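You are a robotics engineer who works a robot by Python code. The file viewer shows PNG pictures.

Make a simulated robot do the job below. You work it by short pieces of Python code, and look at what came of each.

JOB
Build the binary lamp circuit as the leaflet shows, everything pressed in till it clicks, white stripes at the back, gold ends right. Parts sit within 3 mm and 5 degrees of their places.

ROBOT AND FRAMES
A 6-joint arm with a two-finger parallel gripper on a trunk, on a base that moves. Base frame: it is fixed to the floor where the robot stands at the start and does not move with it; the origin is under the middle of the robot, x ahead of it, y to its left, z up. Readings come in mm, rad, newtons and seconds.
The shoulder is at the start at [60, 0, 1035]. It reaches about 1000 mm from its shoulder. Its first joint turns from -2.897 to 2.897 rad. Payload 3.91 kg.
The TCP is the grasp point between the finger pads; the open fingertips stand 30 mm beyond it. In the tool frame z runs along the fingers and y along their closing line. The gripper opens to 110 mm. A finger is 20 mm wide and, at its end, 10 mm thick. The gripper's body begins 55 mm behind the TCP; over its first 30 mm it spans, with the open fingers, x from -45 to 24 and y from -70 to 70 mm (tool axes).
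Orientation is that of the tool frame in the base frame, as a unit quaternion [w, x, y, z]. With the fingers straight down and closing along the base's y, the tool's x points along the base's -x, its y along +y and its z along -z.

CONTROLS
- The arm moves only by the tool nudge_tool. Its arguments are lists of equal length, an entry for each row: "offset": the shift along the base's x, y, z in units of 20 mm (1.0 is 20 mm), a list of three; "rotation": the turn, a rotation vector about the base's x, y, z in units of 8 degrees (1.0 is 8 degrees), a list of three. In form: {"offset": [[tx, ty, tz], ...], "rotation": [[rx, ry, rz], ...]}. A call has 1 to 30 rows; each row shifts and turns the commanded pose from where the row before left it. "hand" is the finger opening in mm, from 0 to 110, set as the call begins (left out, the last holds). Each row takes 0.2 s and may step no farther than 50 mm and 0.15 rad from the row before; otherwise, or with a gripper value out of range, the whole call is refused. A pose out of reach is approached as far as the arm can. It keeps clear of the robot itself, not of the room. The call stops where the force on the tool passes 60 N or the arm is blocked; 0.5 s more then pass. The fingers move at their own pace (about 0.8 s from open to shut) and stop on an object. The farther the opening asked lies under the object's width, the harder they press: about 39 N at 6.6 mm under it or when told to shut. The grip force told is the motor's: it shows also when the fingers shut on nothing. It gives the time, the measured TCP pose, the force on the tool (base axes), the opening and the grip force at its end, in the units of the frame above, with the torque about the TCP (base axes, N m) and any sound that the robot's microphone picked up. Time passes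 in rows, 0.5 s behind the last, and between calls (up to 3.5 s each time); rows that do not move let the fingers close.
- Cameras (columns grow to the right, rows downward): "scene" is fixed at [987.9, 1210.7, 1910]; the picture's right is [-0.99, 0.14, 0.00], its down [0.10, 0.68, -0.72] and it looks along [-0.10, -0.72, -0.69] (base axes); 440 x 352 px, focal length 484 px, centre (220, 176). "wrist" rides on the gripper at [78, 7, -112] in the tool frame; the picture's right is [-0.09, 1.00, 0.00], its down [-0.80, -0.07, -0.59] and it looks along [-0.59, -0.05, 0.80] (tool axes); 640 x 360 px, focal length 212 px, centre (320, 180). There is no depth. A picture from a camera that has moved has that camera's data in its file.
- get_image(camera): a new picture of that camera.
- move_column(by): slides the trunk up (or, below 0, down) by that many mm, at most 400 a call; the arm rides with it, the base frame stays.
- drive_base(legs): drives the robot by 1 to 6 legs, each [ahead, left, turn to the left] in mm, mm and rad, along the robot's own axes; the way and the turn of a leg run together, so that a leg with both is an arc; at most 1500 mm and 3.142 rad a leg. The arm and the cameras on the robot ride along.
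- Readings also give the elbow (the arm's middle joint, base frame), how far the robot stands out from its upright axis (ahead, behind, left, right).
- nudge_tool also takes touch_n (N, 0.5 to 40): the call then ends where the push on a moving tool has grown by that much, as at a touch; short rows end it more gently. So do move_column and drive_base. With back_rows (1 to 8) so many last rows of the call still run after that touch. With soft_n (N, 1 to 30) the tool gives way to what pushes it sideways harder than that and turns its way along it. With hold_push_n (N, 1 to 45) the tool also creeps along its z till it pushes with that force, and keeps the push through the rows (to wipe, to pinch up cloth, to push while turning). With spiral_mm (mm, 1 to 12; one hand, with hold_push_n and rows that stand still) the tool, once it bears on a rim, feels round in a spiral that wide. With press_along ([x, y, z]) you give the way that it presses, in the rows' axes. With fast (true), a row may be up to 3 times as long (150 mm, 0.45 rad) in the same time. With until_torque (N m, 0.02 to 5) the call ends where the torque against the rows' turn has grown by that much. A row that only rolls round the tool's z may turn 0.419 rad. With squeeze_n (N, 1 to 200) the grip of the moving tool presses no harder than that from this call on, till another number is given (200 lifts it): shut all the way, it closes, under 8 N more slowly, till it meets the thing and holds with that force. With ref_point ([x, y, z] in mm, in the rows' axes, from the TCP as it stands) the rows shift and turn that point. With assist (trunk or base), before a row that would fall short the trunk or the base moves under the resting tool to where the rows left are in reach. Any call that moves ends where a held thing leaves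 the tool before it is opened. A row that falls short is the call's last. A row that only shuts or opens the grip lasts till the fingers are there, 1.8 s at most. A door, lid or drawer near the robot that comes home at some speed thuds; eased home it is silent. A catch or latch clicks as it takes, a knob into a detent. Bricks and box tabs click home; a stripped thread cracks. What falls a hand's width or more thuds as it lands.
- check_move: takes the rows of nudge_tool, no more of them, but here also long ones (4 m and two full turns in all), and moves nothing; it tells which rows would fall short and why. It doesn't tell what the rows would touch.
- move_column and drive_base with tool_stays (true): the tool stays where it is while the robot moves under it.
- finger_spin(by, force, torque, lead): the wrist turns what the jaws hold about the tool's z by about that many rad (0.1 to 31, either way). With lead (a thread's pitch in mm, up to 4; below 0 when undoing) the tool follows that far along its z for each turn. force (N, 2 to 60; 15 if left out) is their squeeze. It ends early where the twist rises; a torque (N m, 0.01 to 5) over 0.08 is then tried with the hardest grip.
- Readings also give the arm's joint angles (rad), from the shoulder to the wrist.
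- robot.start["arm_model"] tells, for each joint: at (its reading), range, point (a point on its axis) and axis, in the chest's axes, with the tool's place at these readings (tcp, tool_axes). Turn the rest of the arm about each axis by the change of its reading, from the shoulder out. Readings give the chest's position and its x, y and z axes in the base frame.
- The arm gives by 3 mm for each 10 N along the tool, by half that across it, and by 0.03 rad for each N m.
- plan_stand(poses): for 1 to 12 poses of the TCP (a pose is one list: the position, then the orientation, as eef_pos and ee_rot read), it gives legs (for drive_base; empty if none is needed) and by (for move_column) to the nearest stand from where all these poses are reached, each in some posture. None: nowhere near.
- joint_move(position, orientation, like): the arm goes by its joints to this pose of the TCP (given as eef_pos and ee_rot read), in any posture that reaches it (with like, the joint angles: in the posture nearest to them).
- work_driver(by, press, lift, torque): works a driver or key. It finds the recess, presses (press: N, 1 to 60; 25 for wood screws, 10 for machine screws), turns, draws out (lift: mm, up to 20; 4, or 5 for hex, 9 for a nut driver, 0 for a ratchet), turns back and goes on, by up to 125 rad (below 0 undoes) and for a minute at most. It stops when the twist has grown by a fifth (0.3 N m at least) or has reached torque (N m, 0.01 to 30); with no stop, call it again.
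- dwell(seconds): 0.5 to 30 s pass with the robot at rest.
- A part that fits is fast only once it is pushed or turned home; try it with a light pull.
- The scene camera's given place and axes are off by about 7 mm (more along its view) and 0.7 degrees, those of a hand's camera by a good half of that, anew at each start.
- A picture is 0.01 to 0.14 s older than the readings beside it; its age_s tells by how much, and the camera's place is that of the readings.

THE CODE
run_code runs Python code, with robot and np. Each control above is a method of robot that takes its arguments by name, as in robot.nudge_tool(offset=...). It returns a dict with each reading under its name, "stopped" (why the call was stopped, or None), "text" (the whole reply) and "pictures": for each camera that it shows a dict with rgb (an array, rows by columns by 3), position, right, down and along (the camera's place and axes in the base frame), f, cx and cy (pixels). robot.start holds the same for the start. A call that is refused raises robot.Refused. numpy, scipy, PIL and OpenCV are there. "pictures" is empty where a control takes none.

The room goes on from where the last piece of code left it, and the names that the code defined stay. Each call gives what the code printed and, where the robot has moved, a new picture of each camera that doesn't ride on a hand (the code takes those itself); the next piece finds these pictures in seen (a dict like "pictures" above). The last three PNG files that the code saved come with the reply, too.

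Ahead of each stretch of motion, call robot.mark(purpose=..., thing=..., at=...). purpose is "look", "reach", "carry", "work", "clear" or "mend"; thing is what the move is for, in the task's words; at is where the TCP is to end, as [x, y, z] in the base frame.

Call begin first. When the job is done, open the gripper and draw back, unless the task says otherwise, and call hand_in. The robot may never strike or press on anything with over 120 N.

Request:
begin()

```text
The code runs in /workdir/runs/start0.
clock: 0.0
eef_pos: [462.2, 230.9, 1137.5]
ee_rot: [0.0, -0.001, 1.0, 0.0]
contact_force: [0.6, -0.4, 0.5]
ft_torque: [-0.01, -0.01, -0.04]
finger_gap: 110.0
finger_force: 0.0
joint angles: [-0.663, 0.375, 0.0, 1.365, 0.0, 1.4, 0.663]
elbow: [145.6, 67.6, 1454.7]
trunk travel left (down, up): [-450.0, 90.0]
robot x, y, heading: [2.5, 2.7, -0.001]
stands out: [512.0, 280.0, 333.0, 280.0]
chest position: [1.4, 0.4, 1035.3]
chest axes: [[1.0, 0.0, -0.0006], [0.0, 1.0, -0.0008], [0.0006, 0.0008, 1.0]]
at 0 s; pictures: scene
```

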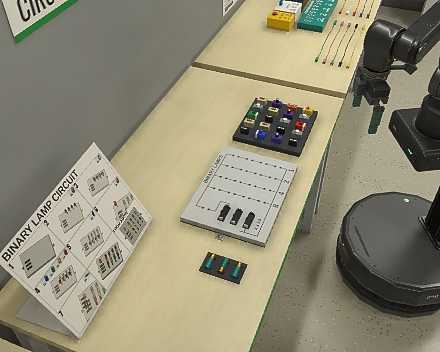

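```python
from PIL import Image
import cv2, json
print({k:(v if k not in('pictures',) else None) for k,v in robot.start.items()})
s=robot.get_image(camera='scene'); w=robot.get_image(camera='wrist')
print(s.keys()); print(s['text']); print(w['text'])
def P(r,c): return r['pictures'][c]
for r,c in((s,'scene'),(w,'wrist')):
    p=P(r,c); print({k:v for k,v in p.items() if k!='rgb'})
Image.fromarray(P(s,'scene')['rgb']).resize((1760,1408),Image.LANCZOS).save('s.png')
Image.fromarray(P(w,'wrist')['rgb']).resize((1920,1080),Image.LANCZOS).save('w.png')
```

```text
{'stopped': None, 'text': 'clock: 0.0\neef_pos: [462.2, 230.9, 1137.5]\nee_rot: [0.0, -0.001, 1.0, 0.0]\ncontact_force: [0.6, -0.4, 0.5]\nft_torque: [-0.01, -0.01, -0.04]\nfinger_gap: 110.0\nfinger_force: 0.0\njoint angles: [-0.663, 0.375, 0.0, 1.365, 0.0, 1.4, 0.663]\nelbow: [145.6, 67.6, 1454.7]\ntrunk travel left (down, up): [-450.0, 90.0]\nrobot x, y, heading: [2.5, 2.7, -0.001]\nstands out: [512.0, 280.0, 333.0, 280.0]\nchest position: [1.4, 0.4, 1035.3]\nchest axes: [[1.0, 0.0, -0.0006], [0.0, 1.0, -0.0008], [0.0006, 0.0008, 1.0]]', 'clock': 0.0, 'eef_pos': [462.2, 230.9, 1137.5], 'ee_rot': [0.0, -0.001, 1.0, 0.0], 'contact_force': [0.6, -0.4, 0.5], 'ft_torque': [-0.01, -0.01, -0.04], 'finger_gap': 110.0, 'finger_force': 0.0, 'joint angles': [-0.663, 0.375, 0.0, 1.365, 0.0, 1.4, 0.663], 'elbow': [145.6, 67.6, 1454.7], 'trunk travel left (down, up)': [-450.0, 90.0], 'robot x, y, heading': [2.5, 2.7, -0.001], 'stands out': [512.0, 280.0, 333.0, 280.0], 'chest position': [1.4, 0.4, 1035.3], 'chest axes': [[1.0, 0.0, -0.0006], [0.0, 1.0, -0.0008], [0.0006, 0.0008, 1.0]], 'pictures': None, 'arm_model': {'at': [-0.66288, 0.37594, 0.0, 1.36502, 0.0, 1.40063, 0.66288], 'range': [[-2.86234, 2.86234], [-1.46608, 2.05949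], [0.0, 0.0], [0.03491, 2.6529], [-2.86234, 2.86234], [-2.00713, 2.00713], [-3.00197, 3.00197]], 'point': [[59.5, -0.7, -179.8], [59.4, -0.8, 0.2], [96.6, 28.3, 120.2], [146.9, 67.4, 418.6], [229.8, 132.1, 349.9], [460.0, 229.3, 308.7], [460.1, 229.4, 238.7]], 'axis': [[0.0006, 0.0008, -1.0], [-0.6154, 0.7882, 0.0002], [0.0, 0.0, 0.0], [-0.6154, 0.7882, 0.0002], [0.777, 0.6066, -0.1684], [-0.6154, 0.7882, 0.0002], [0.0006, 0.0007, -1.0]], 'slides': [False, False, False, False, False, False, False], 'tcp': [460.2, 229.5, 103.7], 'tool_axes': [[-1.0, 0.0001, -0.0006], [0.0001, 1.0, 0.0007], [0.0006, 0.0007, -1.0]]}}
dict_keys(['stopped', 'text', 'taken', 'pictures'])
taken
taken
{'position': array([ 987.9, 1210.7, 1910. ]), 'right': array([-0.9903,  0.1391,  0.    ]), 'down': array([ 0.096 ,  0.6834, -0.7237]), 'along': array([-0.1007, -0.7166, -0.6902]), 'f': 483.6, 'cx': 220.0, 'cy': 176.0, 'age_s': 0.117}
{'position': array([ 383.7,  237.8, 1249.7]), 'right': array([ 0.0872,  0.9962, -0.002 ]), 'down': array([ 0.8016, -0.069 ,  0.5939]), 'along': array([ 0.5915, -0.0534, -0.8045]), 'f': 212.0, 'cx': 320.0, 'cy': 180.0, 'age_s': 0.028}
at 0 s; pictures: s.png, w.png
```

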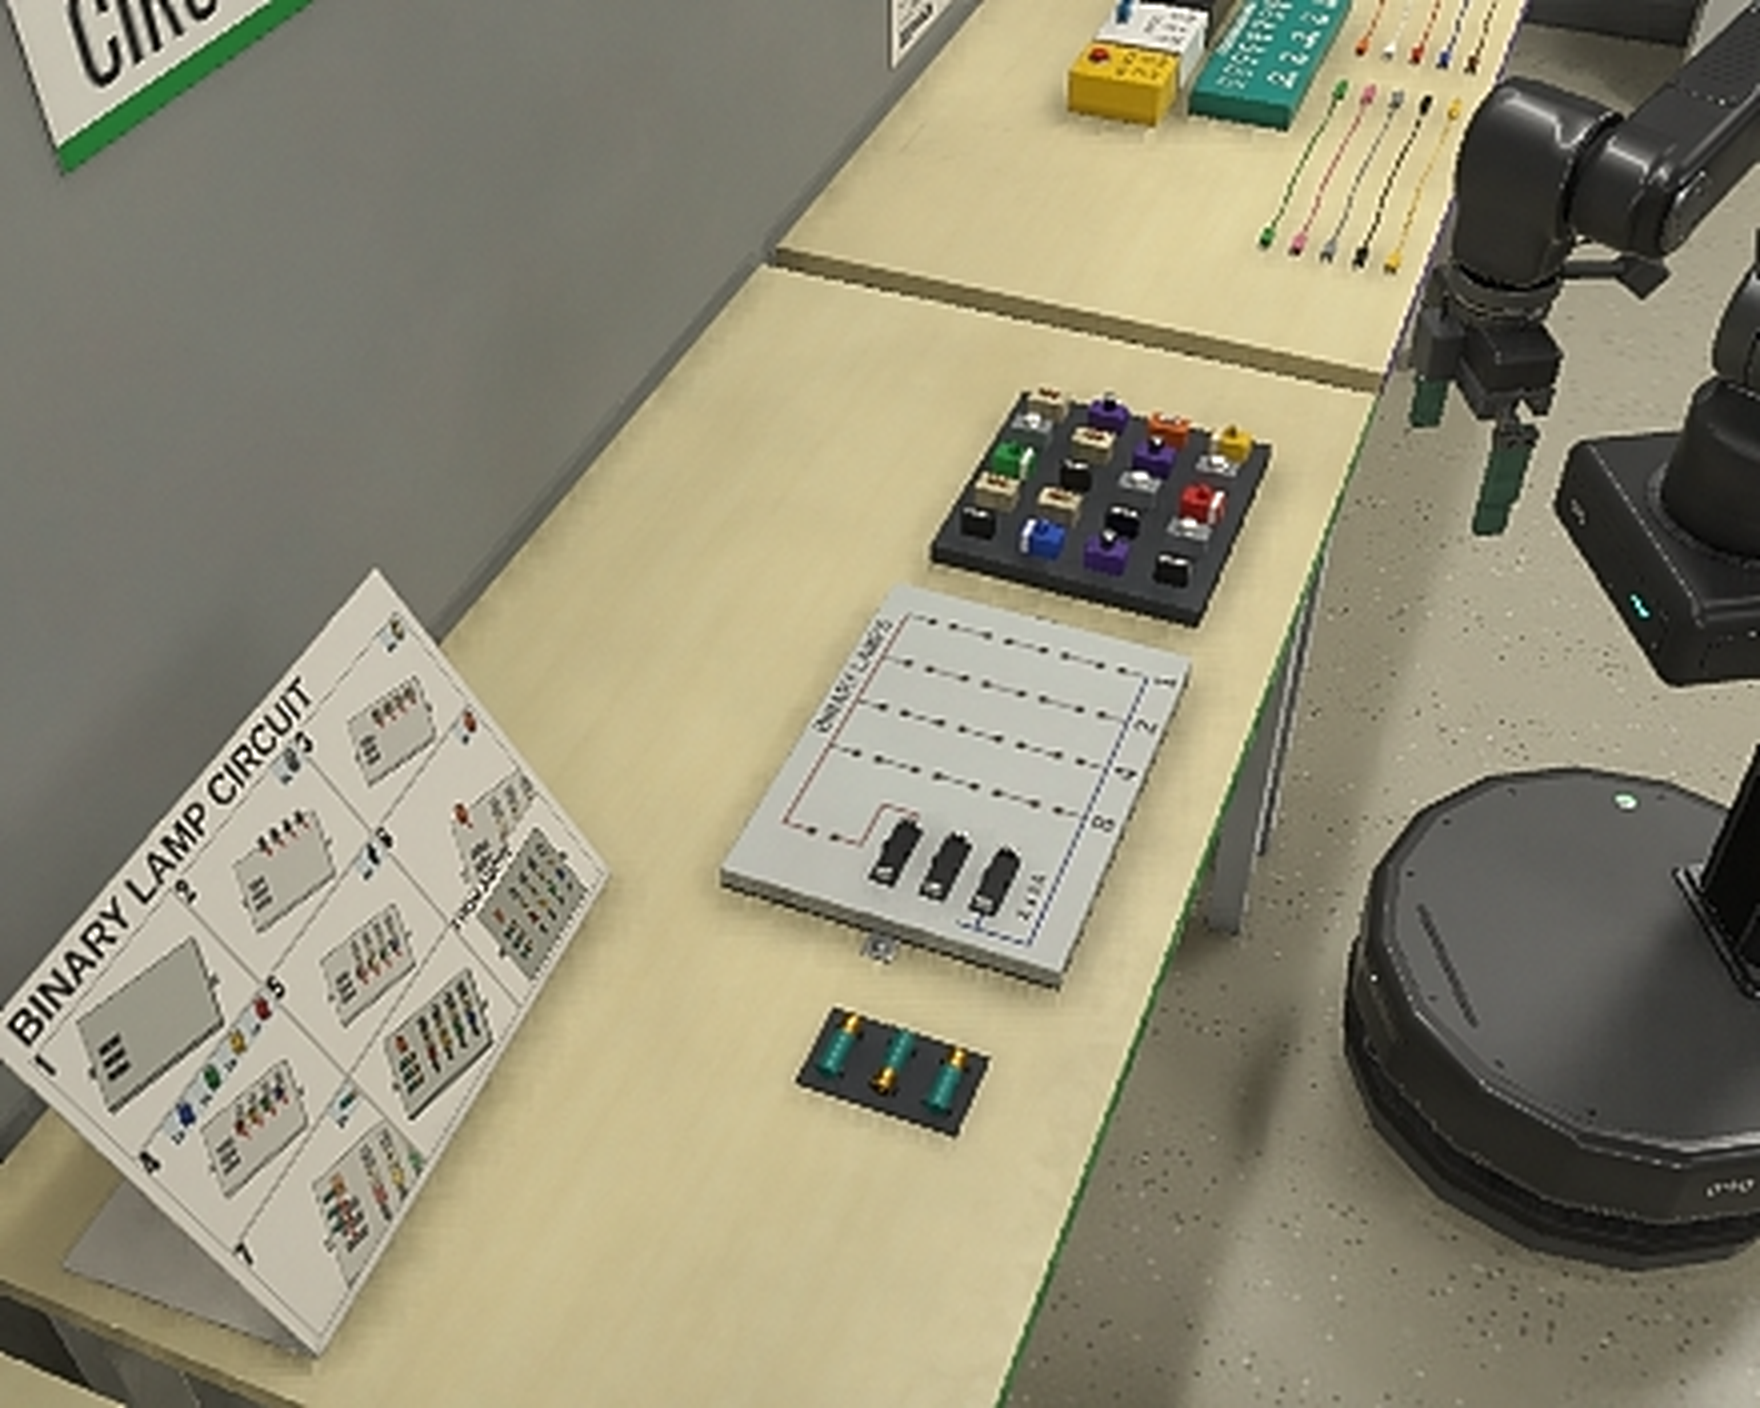

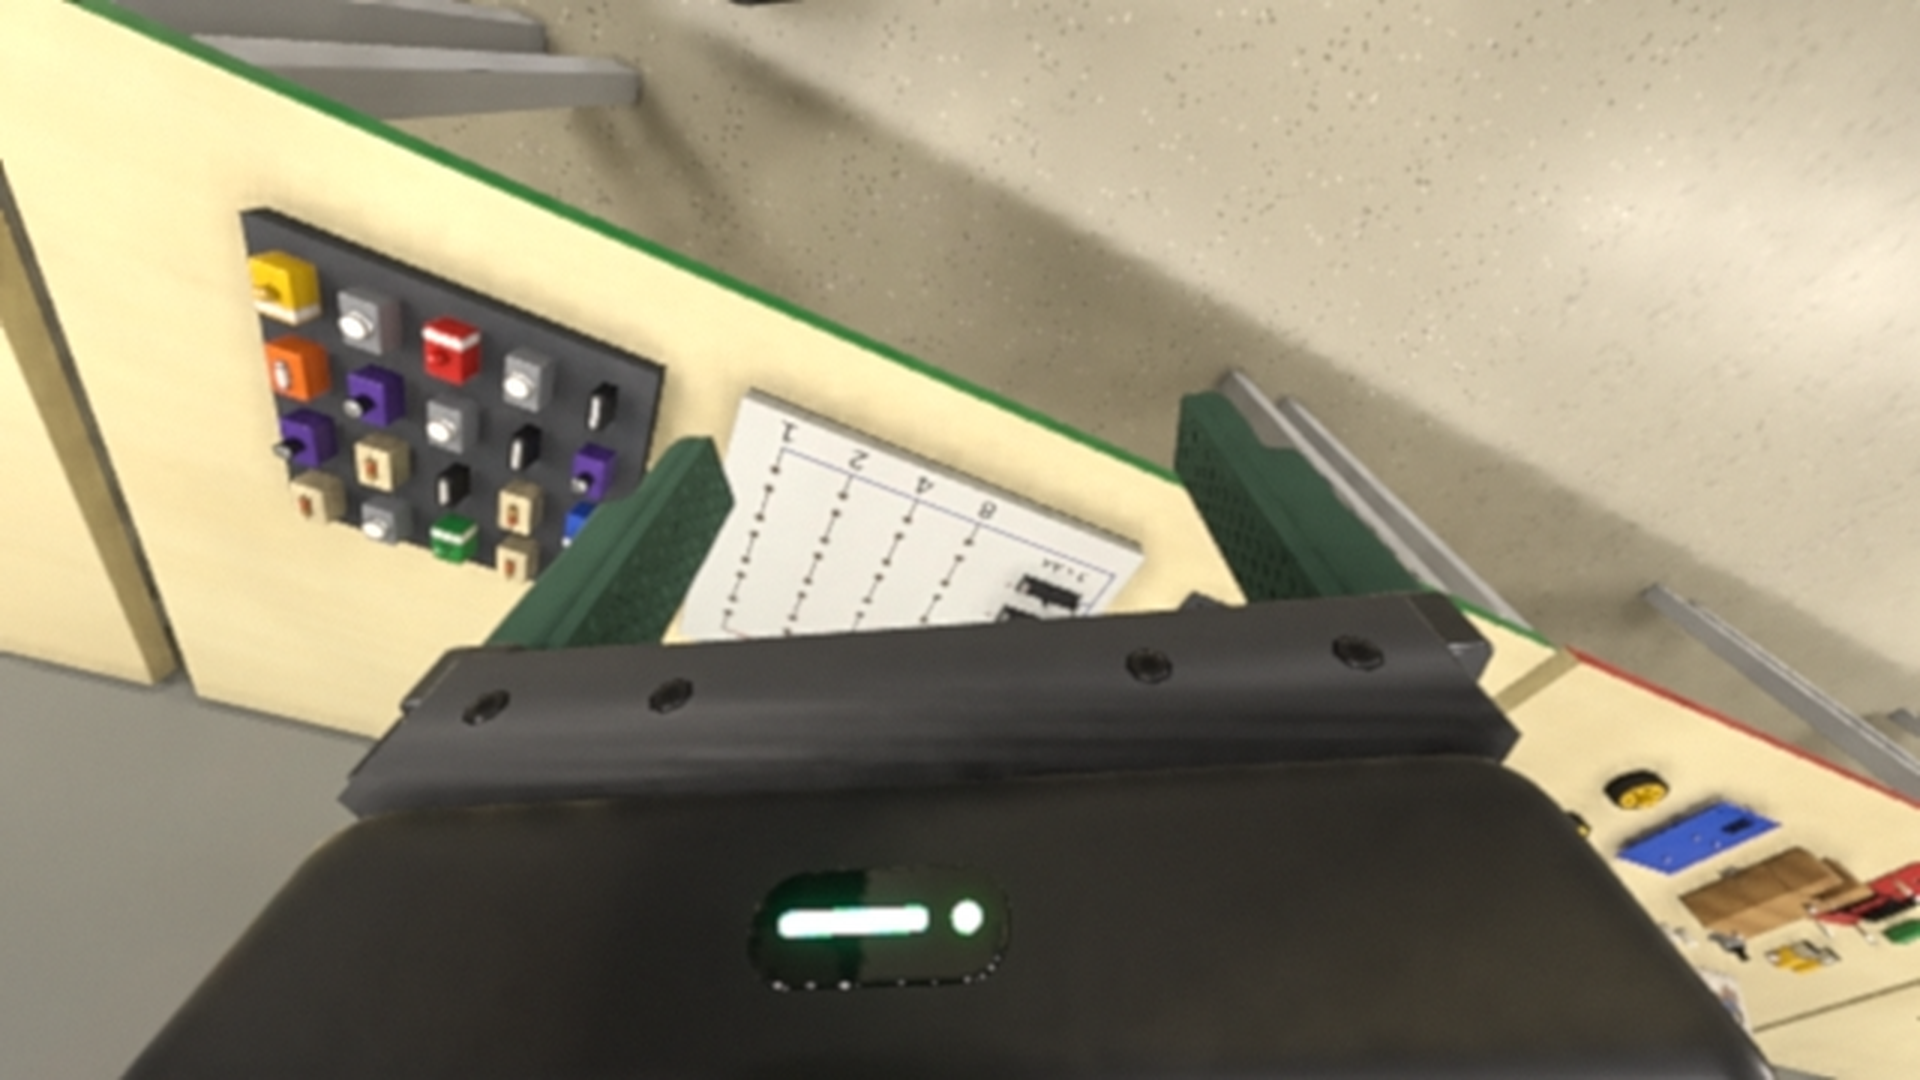

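```python
from scipy.spatial.transform import Rotation as Rot
S0=P(s,'scene'); W0=P(w,'wrist')
def ray(p,u,v):
    d=p['along']+p['right']*(u-p['cx'])/p['f']+p['down']*(v-p['cy'])/p['f']
    return np.array(p['position'],float), d/np.linalg.norm(d)
def onz(p,u,v,z):
    o,d=ray(p,u,v); return o+d*(z-o[2])/d[2]
def proj(p,X):
    X=np.asarray(X,float)-p['position']; z=X@p['along']
    return np.stack([p['cx']+p['f']*(X@p['right'])/z,p['cy']+p['f']*(X@p['down'])/z],-1)
def tri(obs):
    A=np.zeros((3,3));b=np.zeros(3)
    for p,u,v in obs:
        o,d=ray(p,u,v);M=np.eye(3)-np.outer(d,d);A+=M;b+=M@o
    X=np.linalg.solve(A,b)
    return X,[np.round(proj(p,X)-[u,v],1) for p,u,v in obs]
def crop(p,u0,v0,u1,v1,k,name,grid=10):
    im=Image.fromarray(p['rgb'][v0:v1,u0:u1]).resize(((u1-u0)*k,(v1-v0)*k),Image.BICUBIC)
    im.save(name); return im
for n,a,b in [('board near-right',(1190,660),(750,392)),('board near-left',(1062,972),(1142,552)),('tray near-left',(1200,607),(665,368)),('tray near right',(1271,447),(243,213)),('h8',(1060,810),(969,541)),('h1',(1122,671),(775,469))]:
    print(n,tri([(S0,a[0]/4,a[1]/4),(W0,b[0]/3,b[1]/3)]))
crop(S0,0,135,160,345,7,'a.png')
crop(S0,170,90,330,290,7,'b.png')
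```

```text
board near-right (array([561.06033755,  64.45260909, 815.9359448 ]), [array([1.1, 1.3]), array([-1.6,  2. ])])
board near-left (array([735.50447361, 364.61794612, 809.50312613]), [array([0.5, 0.4]), array([-0.4,  0.5])])
tray near-left (array([537.48113349,  10.15238037, 822.43615029]), [array([1.5, 1.9]), array([-2.5,  2.9])])
tray near right (array([ 416.17770963, -203.89135496,  826.58013249]), [array([0.5, 1.1]), array([-2.4,  1.2])])
h8 (array([705.85926393, 215.04144509, 816.59632501]), [array([0.5, 0.6]), array([-0.5,  0.7])])
h1 (array([622.48630952,  68.84926985, 817.85126518]), [array([0.5, 0.7]), array([-0.8,  0.9])])
at 0 s; pictures: a.png, b.png
```

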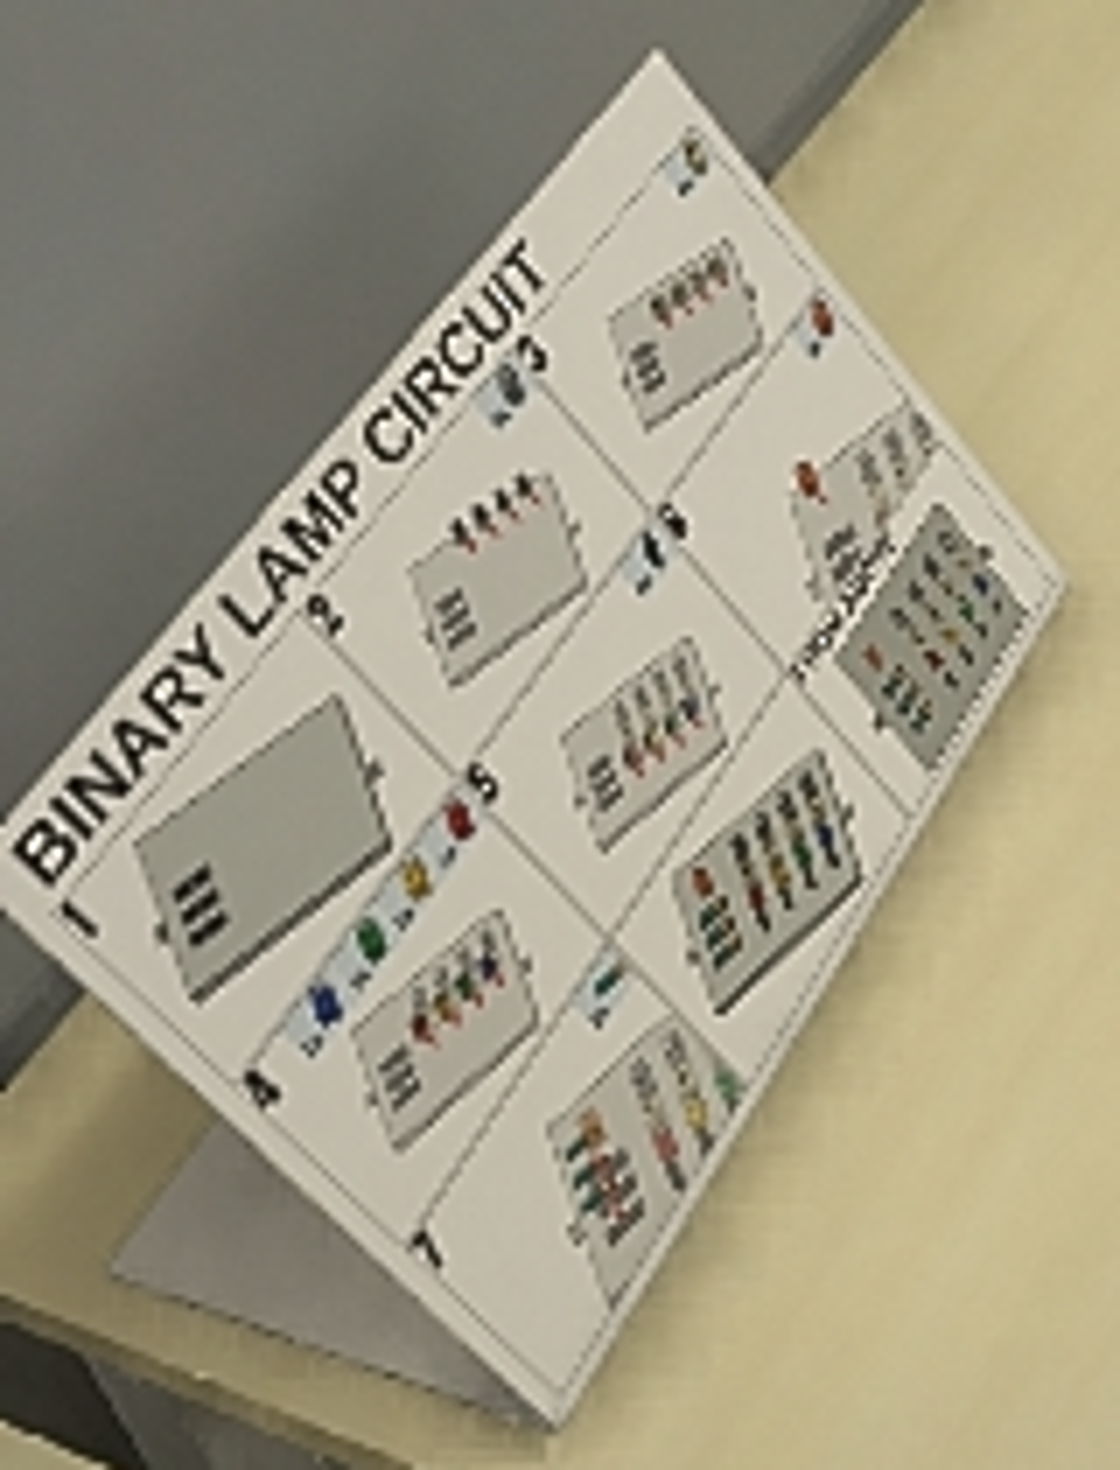

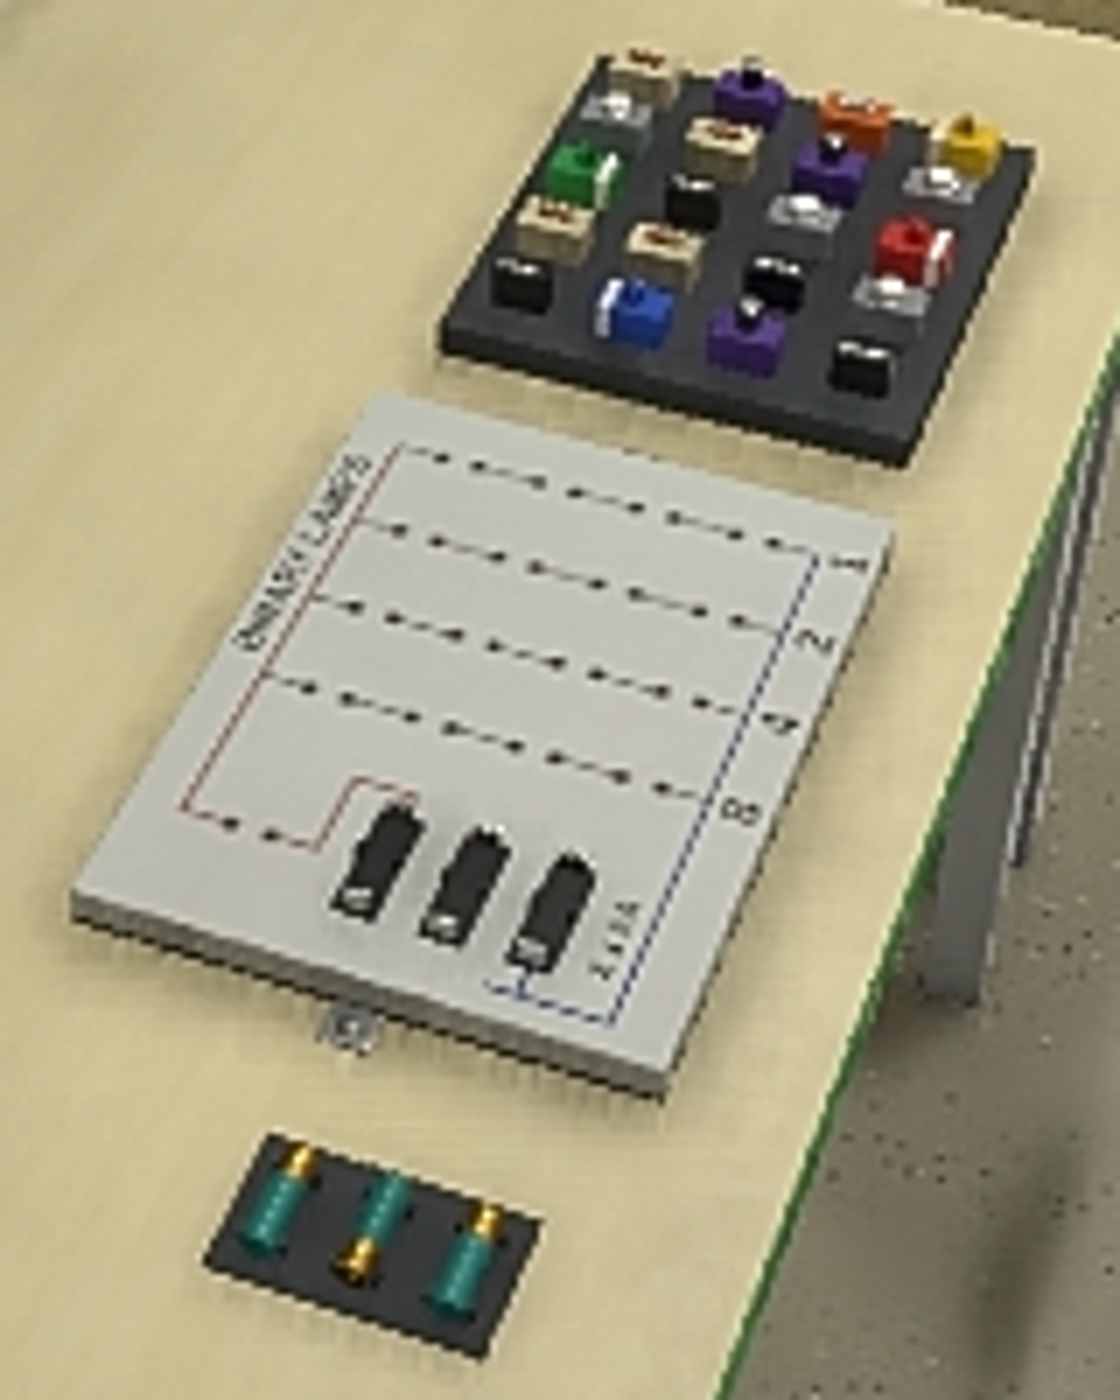

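```python
def up(p): return p['rgb']
src=np.float32([[657/7,135+48/7],[1072/7,135+583/7],[555/7,135+1430/7],[-35/7,135+868/7]])-0.5
dst=np.float32([[1600,0],[1600,1150],[0,1150],[0,0]])
H=cv2.getPerspectiveTransform(src,dst)
imgs=[P(robot.get_image(camera='scene'),'scene')['rgb'].astype(float) for i in range(8)]
avg=np.mean(imgs,0); print(np.std(imgs,0).mean())
Image.fromarray(np.clip(cv2.warpPerspective(avg.astype(np.float32),H,(1600,1150),flags=cv2.INTER_LANCZOS4),0,255).astype(np.uint8)).save('a.png')
for n,uv in dict(bl=(555/7,135+1430/7),br=(1072/7,135+583/7),e1=(1000/4,1400/4),e2=(1378/4,392/4),w1=(762/4,266/4),bat=(893/4,1070/4)).items():
    print(n,onz(S0,*uv,800))
for uv in [(1190,660),(1062,972),(722,872),(897,586)]: print(onz(S0,uv[0]/4,uv[1]/4,814))
```

```text
0.6940660371556355
bl [1249.03950768  585.5649787   800.        ]
br [1053.60612065  214.73123082  800.        ]
e1 [838.91102073 671.12708564 800.        ]
e2 [ 269.54993763 -320.36629373  800.        ]
w1 [ 857.0880129  -644.78407282  800.        ]
bat [868.20572043 423.80684054 800.        ]
[562.36741327  55.95124834 814.        ]
[737.5305443  366.53895597 814.        ]
[971.19808577 237.59942064 814.        ]
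[792.36832783 -73.62637572 814.        ]
at 0 s; pictures: a.png
```

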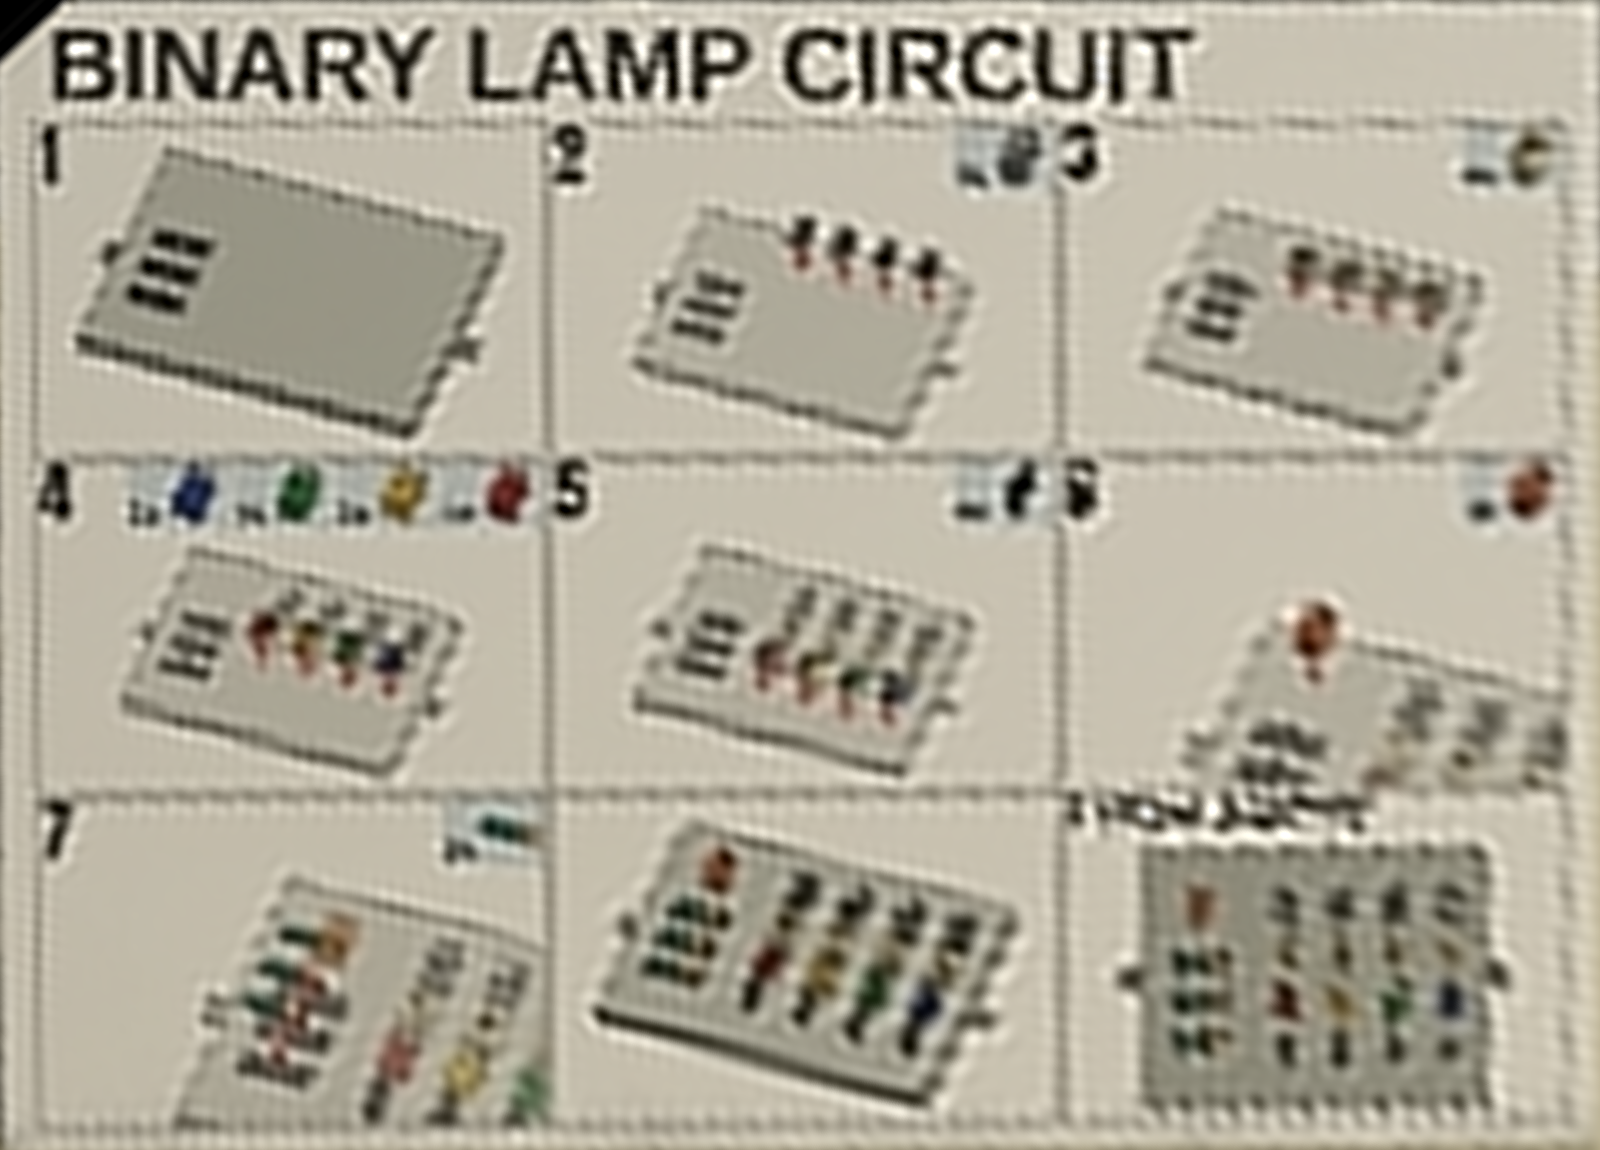

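```python
th=-0.521
A=np.array([np.cos(th),np.sin(th),0]);L=np.array([-np.sin(th),np.cos(th),0])
D=40*A+380*L-np.array([2.5,2.7,0])
V=np.array([[np.sin(th)/th,-(1-np.cos(th))/th],[(1-np.cos(th))/th,np.sin(th)/th]])
u=np.linalg.solve(V,D[:2]);print(u)
end=500*A+608*L+[0,0,1137]
robot.mark(purpose='reach',thing='parts tray and board',at=[float(x) for x in end])
r=robot.drive_base(legs=[[float(u[0]),float(u[1]),th]])
print(r['text'])
VIEWS=[]
def snap(tag,r=None,save='w.png',k=3):
    g=robot.get_image(camera='wrist');p=dict(P(g,'wrist'));p['tag']=tag
    if r is not None: p['pos']=np.array(r['eef_pos']);p['q']=np.array(r['ee_rot']);p['gap']=r['finger_gap']
    VIEWS.append(p)
    if save: Image.fromarray(p['rgb'][::-1,::-1]).resize((640*k,360*k),Image.BICUBIC).save(save)
    return p
p=snap('afterdrive',r)
print({k:v for k,v in p.items() if k!='rgb'})
```

```text
[136.34123439 357.65533084]
clock: 2.7
eef_pos: [737.2, 282.7, 1137.6]
ee_rot: [-0.001, 0.255, 0.967, -0.001]
contact_force: [0.5, 0.2, 0.3]
ft_torque: [-0.01, 0.0, 0.0]
finger_gap: 110.0
finger_force: 0.1
joint angles: [-0.663, 0.377, 0.0, 1.365, 0.0, 1.401, 0.663]
elbow: [384.2, 295.9, 1451.6]
trunk travel left (down, up): [-450.0, 90.0]
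robot x, y, heading: [224.9, 310.0, -0.516]
stands out: [512.0, 280.0, 334.0, 280.0]
chest position: [223.3, 308.7, 1034.3]
chest axes: [[0.8693, -0.4943, -0.0007], [0.4942, 0.8693, -0.0009], [0.001, 0.0005, 1.0]]
{'position': array([ 673.2,  326.9, 1248. ]), 'right': array([ 0.5693,  0.8221, -0.0029]), 'down': array([ 0.6621, -0.4565,  0.5944]), 'along': array([ 0.4872, -0.3403, -0.8042]), 'f': 212.0, 'cx': 320.0, 'cy': 180.0, 'age_s': 0.023, 'tag': 'afterdrive', 'pos': array([ 737.2,  282.7, 1137.6]), 'q': array([-0.001,  0.255,  0.967, -0.001]), 'gap': 110.0}
at 3 s; pictures: scene, w.png
```

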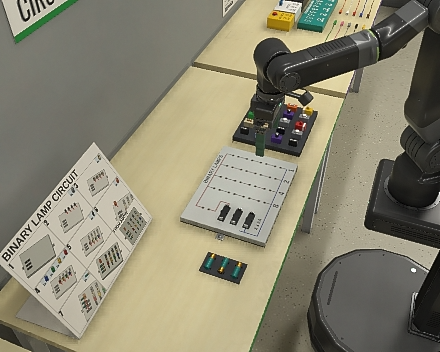

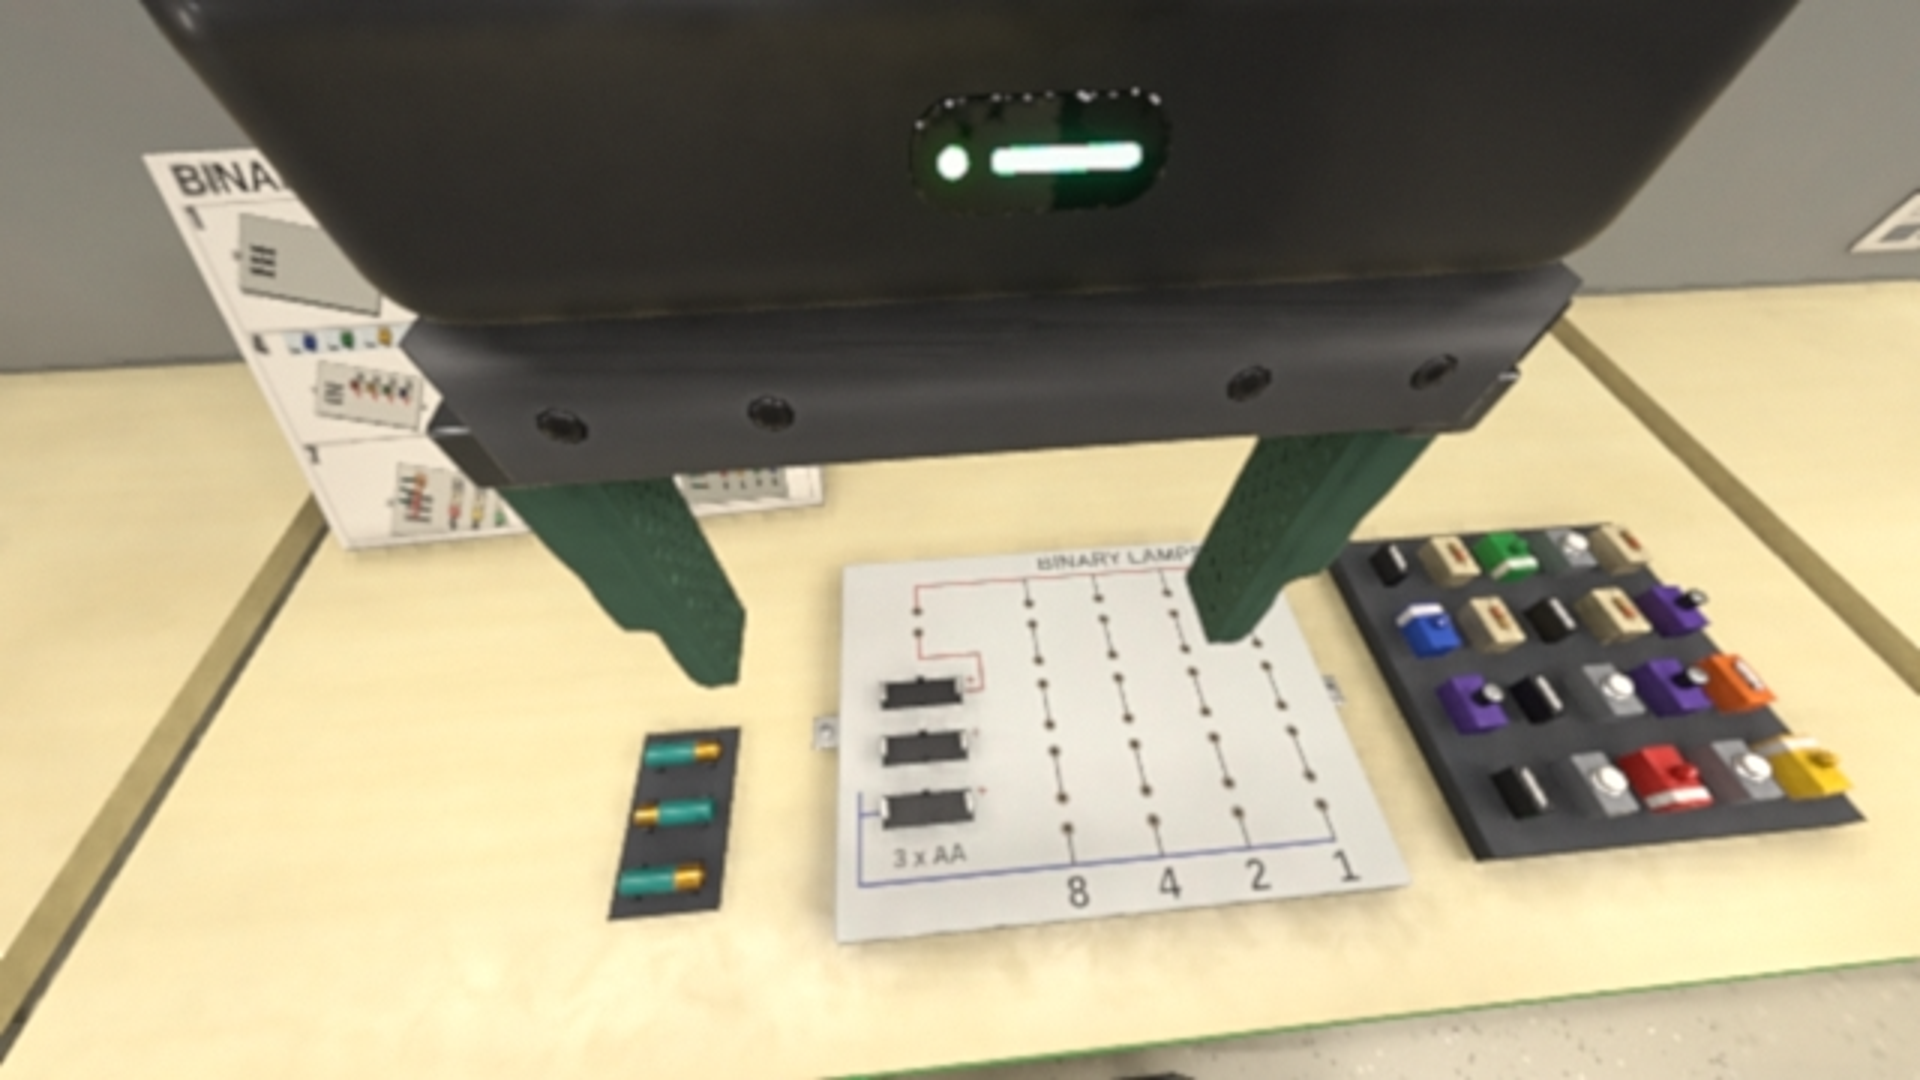

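```python
def unflip(x,y,k=3): return (640-x/k,360-y/k)
def blob(p,u,v,rad=3.0,it=4):
    g=p['rgb'].astype(float)[...,2]*0.5+p['rgb'].astype(float)[...,1]*0.5
    for _ in range(it):
        R=int(np.ceil(rad))+2
        x0,y0=int(u),int(v)
        if x0-R<0 or y0-R<0 or x0+R+1>g.shape[1] or y0+R+1>g.shape[0]: return None
        sub=g[y0-R:y0+R+1,x0-R:x0+R+1]
        yy,xx=np.mgrid[y0-R:y0+R+1,x0-R:x0+R+1]+0.5
        bg=np.percentile(sub,75);mn=sub[np.hypot(xx-u,yy-v)<=rad].min()
        wgt=np.clip((bg-sub)-0.4*(bg-mn),0,None)*(np.hypot(xx-u,yy-v)<=rad)
        if wgt.sum()<=0: return None
        u,v=(wgt*xx).sum()/wgt.sum(),(wgt*yy).sum()/wgt.sum()
    return u,v,bg,mn
cols={0:[(1029,602),(1032,625),(1038,659),(1043,684),(1049,723),(1054,751),(1062,797),(1068,828)],
1:[(1098,597),(1104,619),(1112,654),(1118,678),(1128,717),(1134,744),(1146,790),(1153,820)],
2:[(1166,591),(1174,614),(1185,648),(1193,672),(1205,711),(1214,738),(1228,782),(1238,813)],
3:[None,None,None,(1266,666),(1281,704),(1292,731),(1309,775),(1321,804)]}
V1=VIEWS[0]
def TF(X): X=np.asarray(X,float); return np.stack([X@A,X@L,X[...,2]],-1)
def BF(x): x=np.asarray(x,float); return x[...,0:1]*A+x[...,1:2]*L+x[...,2:3]*np.array([0,0,1.])
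np.set_printoptions(precision=2,suppress=True,linewidth=150)
for c in cols:
    print(c,[None if q is None else tuple(np.round(TF(onz(V1,*blob(V1,*unflip(*q))[:2],814))[:2],1)) for q in cols[c]])
for q in [(917,611),(918,633)]: print(TF(onz(V1,*blob(V1,*unflip(*q))[:2],814)))
for q in [(840,943),(1410,885),(845,566)]: print(TF(onz(V1,*unflip(*q),814)))
for q in [(1605,778),(1752,768),(1617,686),(1574,546)]: print('grey',TF(onz(V1,*unflip(*q),845)))
```

```text
0 [(np.float64(674.2), np.float64(541.2)), (np.float64(654.7), np.float64(541.2)), (np.float64(624.9), np.float64(541.2)), (np.float64(605.7), np.float64(541.2)), (np.float64(575.7), np.float64(541.3)), (np.float64(556.7), np.float64(541.2)), (np.float64(526.6), np.float64(541.3)), (np.float64(507.5), np.float64(541.2))]
1 [(np.float64(674.1), np.float64(485.2)), (np.float64(654.9), np.float64(485.4)), (np.float64(625.0), np.float64(485.3)), (np.float64(605.7), np.float64(485.4)), (np.float64(575.7), np.float64(485.5)), (np.float64(556.7), np.float64(485.4)), (np.float64(526.6), np.float64(485.5)), (np.float64(507.6), np.float64(485.6))]
2 [(np.float64(674.6), np.float64(429.4)), (np.float64(655.2), np.float64(429.4)), (np.float64(625.1), np.float64(429.4)), (np.float64(605.8), np.float64(429.5)), (np.float64(575.9), np.float64(429.7)), (np.float64(556.8), np.float64(429.8)), (np.float64(526.7), np.float64(429.8)), (np.float64(507.8), np.float64(429.9))]
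3 [None, None, None, (np.float64(605.9), np.float64(373.8)), (np.float64(576.0), np.float64(374.0)), (np.float64(556.8), np.float64(373.9)), (np.float64(526.8), np.float64(374.1)), (np.float64(507.9), np.float64(374.2))]
[674.23 629.56 814.  ]
[654.69 629.49 814.  ]
[457.92 683.79 814.  ]
[458.73 340.12 814.  ]
[721.91 686.79 814.  ]
grey [502.36 209.86 845.  ]
grey [500.41 113.85 845.  ]
grey [558.96 160.15 845.  ]
grey [672.22 112.27 845.  ]
at 3 s; pictures: none, as the robot has not moved
```

```python
for i in range(3):
    p=P(robot.get_image(camera='wrist'),'wrist');print(p['position'],p['right']*100,p['along']*100,p['age_s'])
def Rq(q): return Rot.from_quat([q[1],q[2],q[3],q[0]]).as_matrix()
def Rtool(yaw=0.0):
    c,s_=np.cos(yaw),np.sin(yaw); a=c*A+s_*L; l=-s_*A+c*L
    return np.stack([-a,l,np.array([0,0,-1.])],1)
def rows_for(pts,yaws=None):
    pts=np.asarray(pts,float); off=np.diff(BF(pts),axis=0)/20
    rot=np.zeros_like(off)
    if yaws is not None: rot[:,2]=np.diff(yaws)/np.radians(8)
    return off,rot
cur=TF(r['eef_pos'])
for tgt in [(500,114,845),(672,112,845),(665,630,845),(520,790,835),(500,210,845)]:
    d=BF(np.array(tgt)-cur)/20
    print(tgt,robot.check_move(offset=[d.tolist()],rotation=[[0,0,0]])['text'])
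crop(V1,180,120,460,240,6,'a.png')
```

```text
[ 673.2  326.9 1248. ] [56.93 82.21 -0.29] [ 48.72 -34.03 -80.42] 0.023
[ 673.2  326.9 1248. ] [56.93 82.21 -0.29] [ 48.72 -34.03 -80.42] 0.023
[ 673.2  326.9 1248. ] [56.93 82.21 -0.29] [ 48.72 -34.03 -80.42] 0.023
(500, 114, 845) every row is in reach
(672, 112, 845) every row is in reach
(665, 630, 845) every row is in reach
(520, 790, 835) every row is in reach
(500, 210, 845) every row is in reach
at 3 s; pictures: scene, a.png
```

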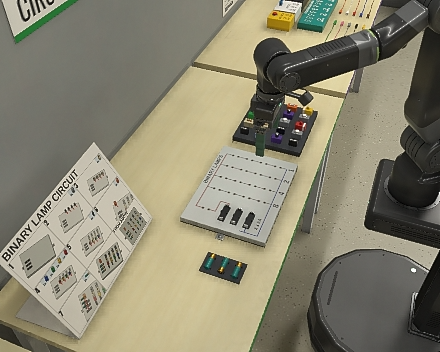

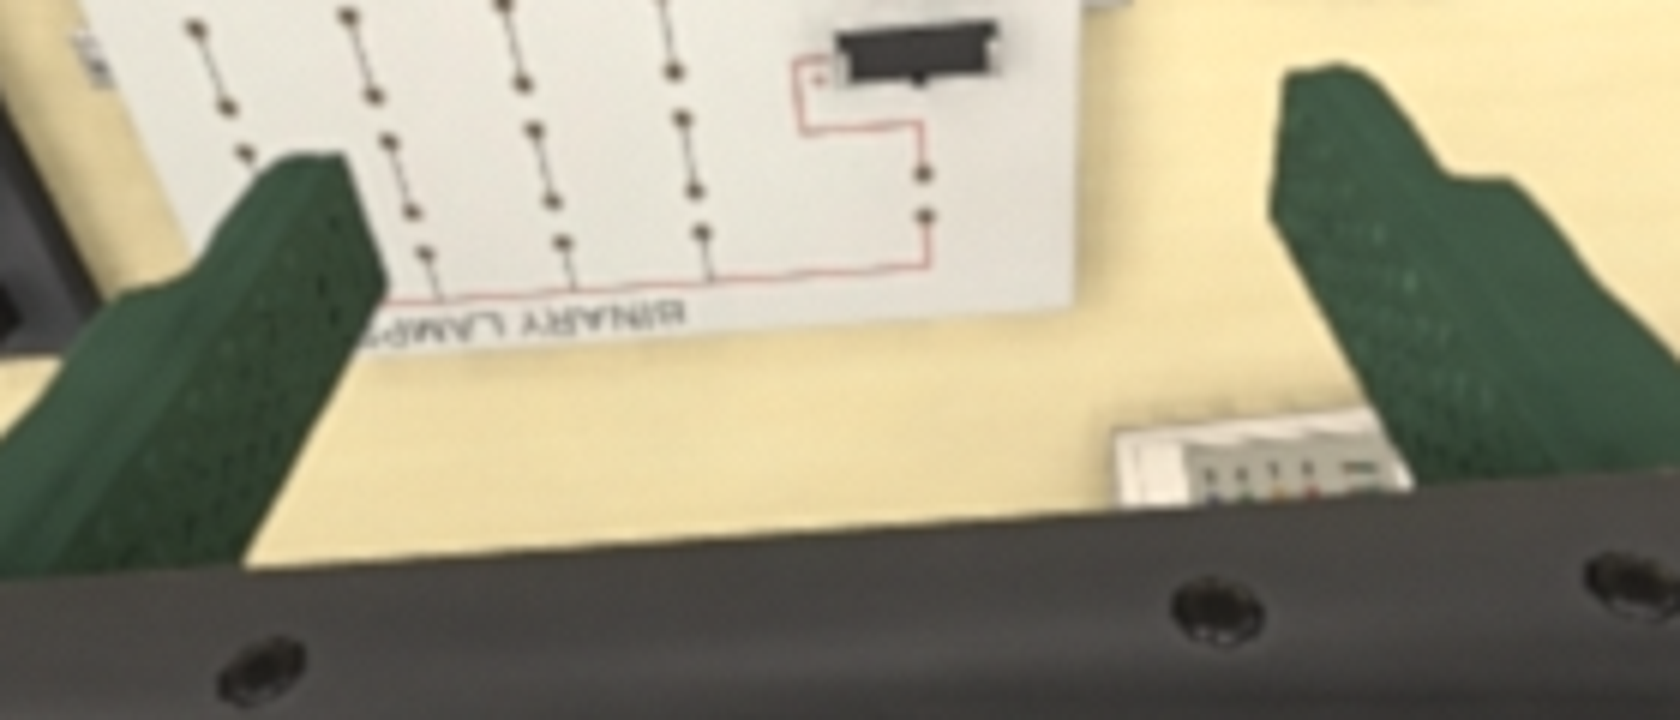

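```python
CMD=np.array([*TF(r['eef_pos']),0.005])
LAST=r; LOG=[]
def curve(wps,rad=30):
    wps=[np.array(w_,float) for w_ in wps]; out=[wps[0]]
    for i in range(1,len(wps)-1):
        p0,p1,p2=wps[i-1:i+2]
        d0=np.linalg.norm((p1-p0)[:3]);d1=np.linalg.norm((p2-p1)[:3])
        rr=rad[i-1] if hasattr(rad,'__len__') else rad
        q0=p1+(p0-p1)*min(rr/max(d0,1e-6),0.95 if i==1 else 0.5);q1=p1+(p2-p1)*min(rr/max(d1,1e-6),0.95 if i==len(wps)-2 else 0.5)
        for t in np.linspace(0,1,12): out.append((1-t)**2*q0+2*t*(1-t)*p1+t*t*q1)
    out.append(wps[-1]); return np.array(out)
def sample(c,vmax=44,acc=16,wmax=0.14):
    d=np.diff(c,axis=0); ds=np.maximum(np.linalg.norm(d[:,:3],axis=1),np.abs(d[:,3])*vmax/wmax)+1e-9
    s_=np.r_[0,np.cumsum(ds)]; T=s_[-1]
    for n in range(1,200):
        k=np.arange(n); v=np.minimum(np.minimum(acc*(k+0.7),acc*0.75*(n-1-k+0.5)),vmax)
        if v.sum()>=T: break
    ss=np.r_[0,np.cumsum(v)]*T/v.sum()
    return np.stack([np.interp(ss,s_,c[:,j]) for j in range(4)],1)
def brief(r):
    R_=Rq(r['ee_rot']); e=Rot.from_matrix(np.stack([A,L,[0,0,1]])@R_@Rtool(CMD[3]).T@np.stack([A,L,[0,0,1]]).T).as_rotvec()
    ex=[l_ for l_ in r['text'].split('\n') if not any(l_.startswith(k) for k in('clock','eef_pos','ee_rot','contact_force','ft_torque','finger_','joint angles','elbow','trunk','robot x','stands','chest'))]
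    print('t',r['clock'],'pos',TF(r['eef_pos']),'cmd',CMD,'rot err mrad',(e*1000).round(0),'F',TF(r['contact_force']),'T',TF(r['ft_torque']),'gap',r['finger_gap'],'ff',r['finger_force'],'stop',r['stopped'],ex)
def send(pts,**kw):
    global CMD,LAST
    pts=np.asarray(pts,float)
    for i in range(0,len(pts)-1,30):
        seg=pts[i:i+31]; off,rot=rows_for(seg[:,:3],seg[:,3])
        r=robot.nudge_tool(offset=off.tolist(),rotation=rot.tolist(),**kw); kw.pop('hand',None)
        CMD=seg[-1].copy(); LAST=r; LOG.append(r)
        if r['stopped']: break
    brief(r); return r
def W4(w_,yaw): return np.array(list(w_)+[yaw],float) if len(w_)==3 else np.array(w_,float)
def go(*wps,rad=30,vmax=44,acc=16,**kw):
    ws=[CMD.copy()]
    for w_ in wps: ws.append(W4(w_,ws[-1][3]))
    return send(sample(curve(ws,rad),vmax,acc),**kw)
def mark(purpose,thing,at): robot.mark(purpose=purpose,thing=thing,at=[round(float(x),1) for x in BF(np.array(at[:3],float))])
print(CMD)
mark('reach','grey push button',(502,210,860))
r=go((503,430,1010,0),hand=38)
p=snap('mid',r); print(TF(p['position']))
```

```text
[ 498.68  612.13 1137.6     0.01]
t 5.5 pos [ 502.21  429.57 1010.9 ] cmd [ 503.  430. 1010.    0.] rot err mrad [-5.  3.  5.] F [ 0.3  -0.52 -0.2 ] T [-0.02 -0.05  0.01] gap 38.2 ff 0.1 stop None ["joints allow a turn about the tool's z of: [2.618, -3.316]"]
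[ 424.17  436.78 1122.6 ]
at 6 s; pictures: scene, w.png
```

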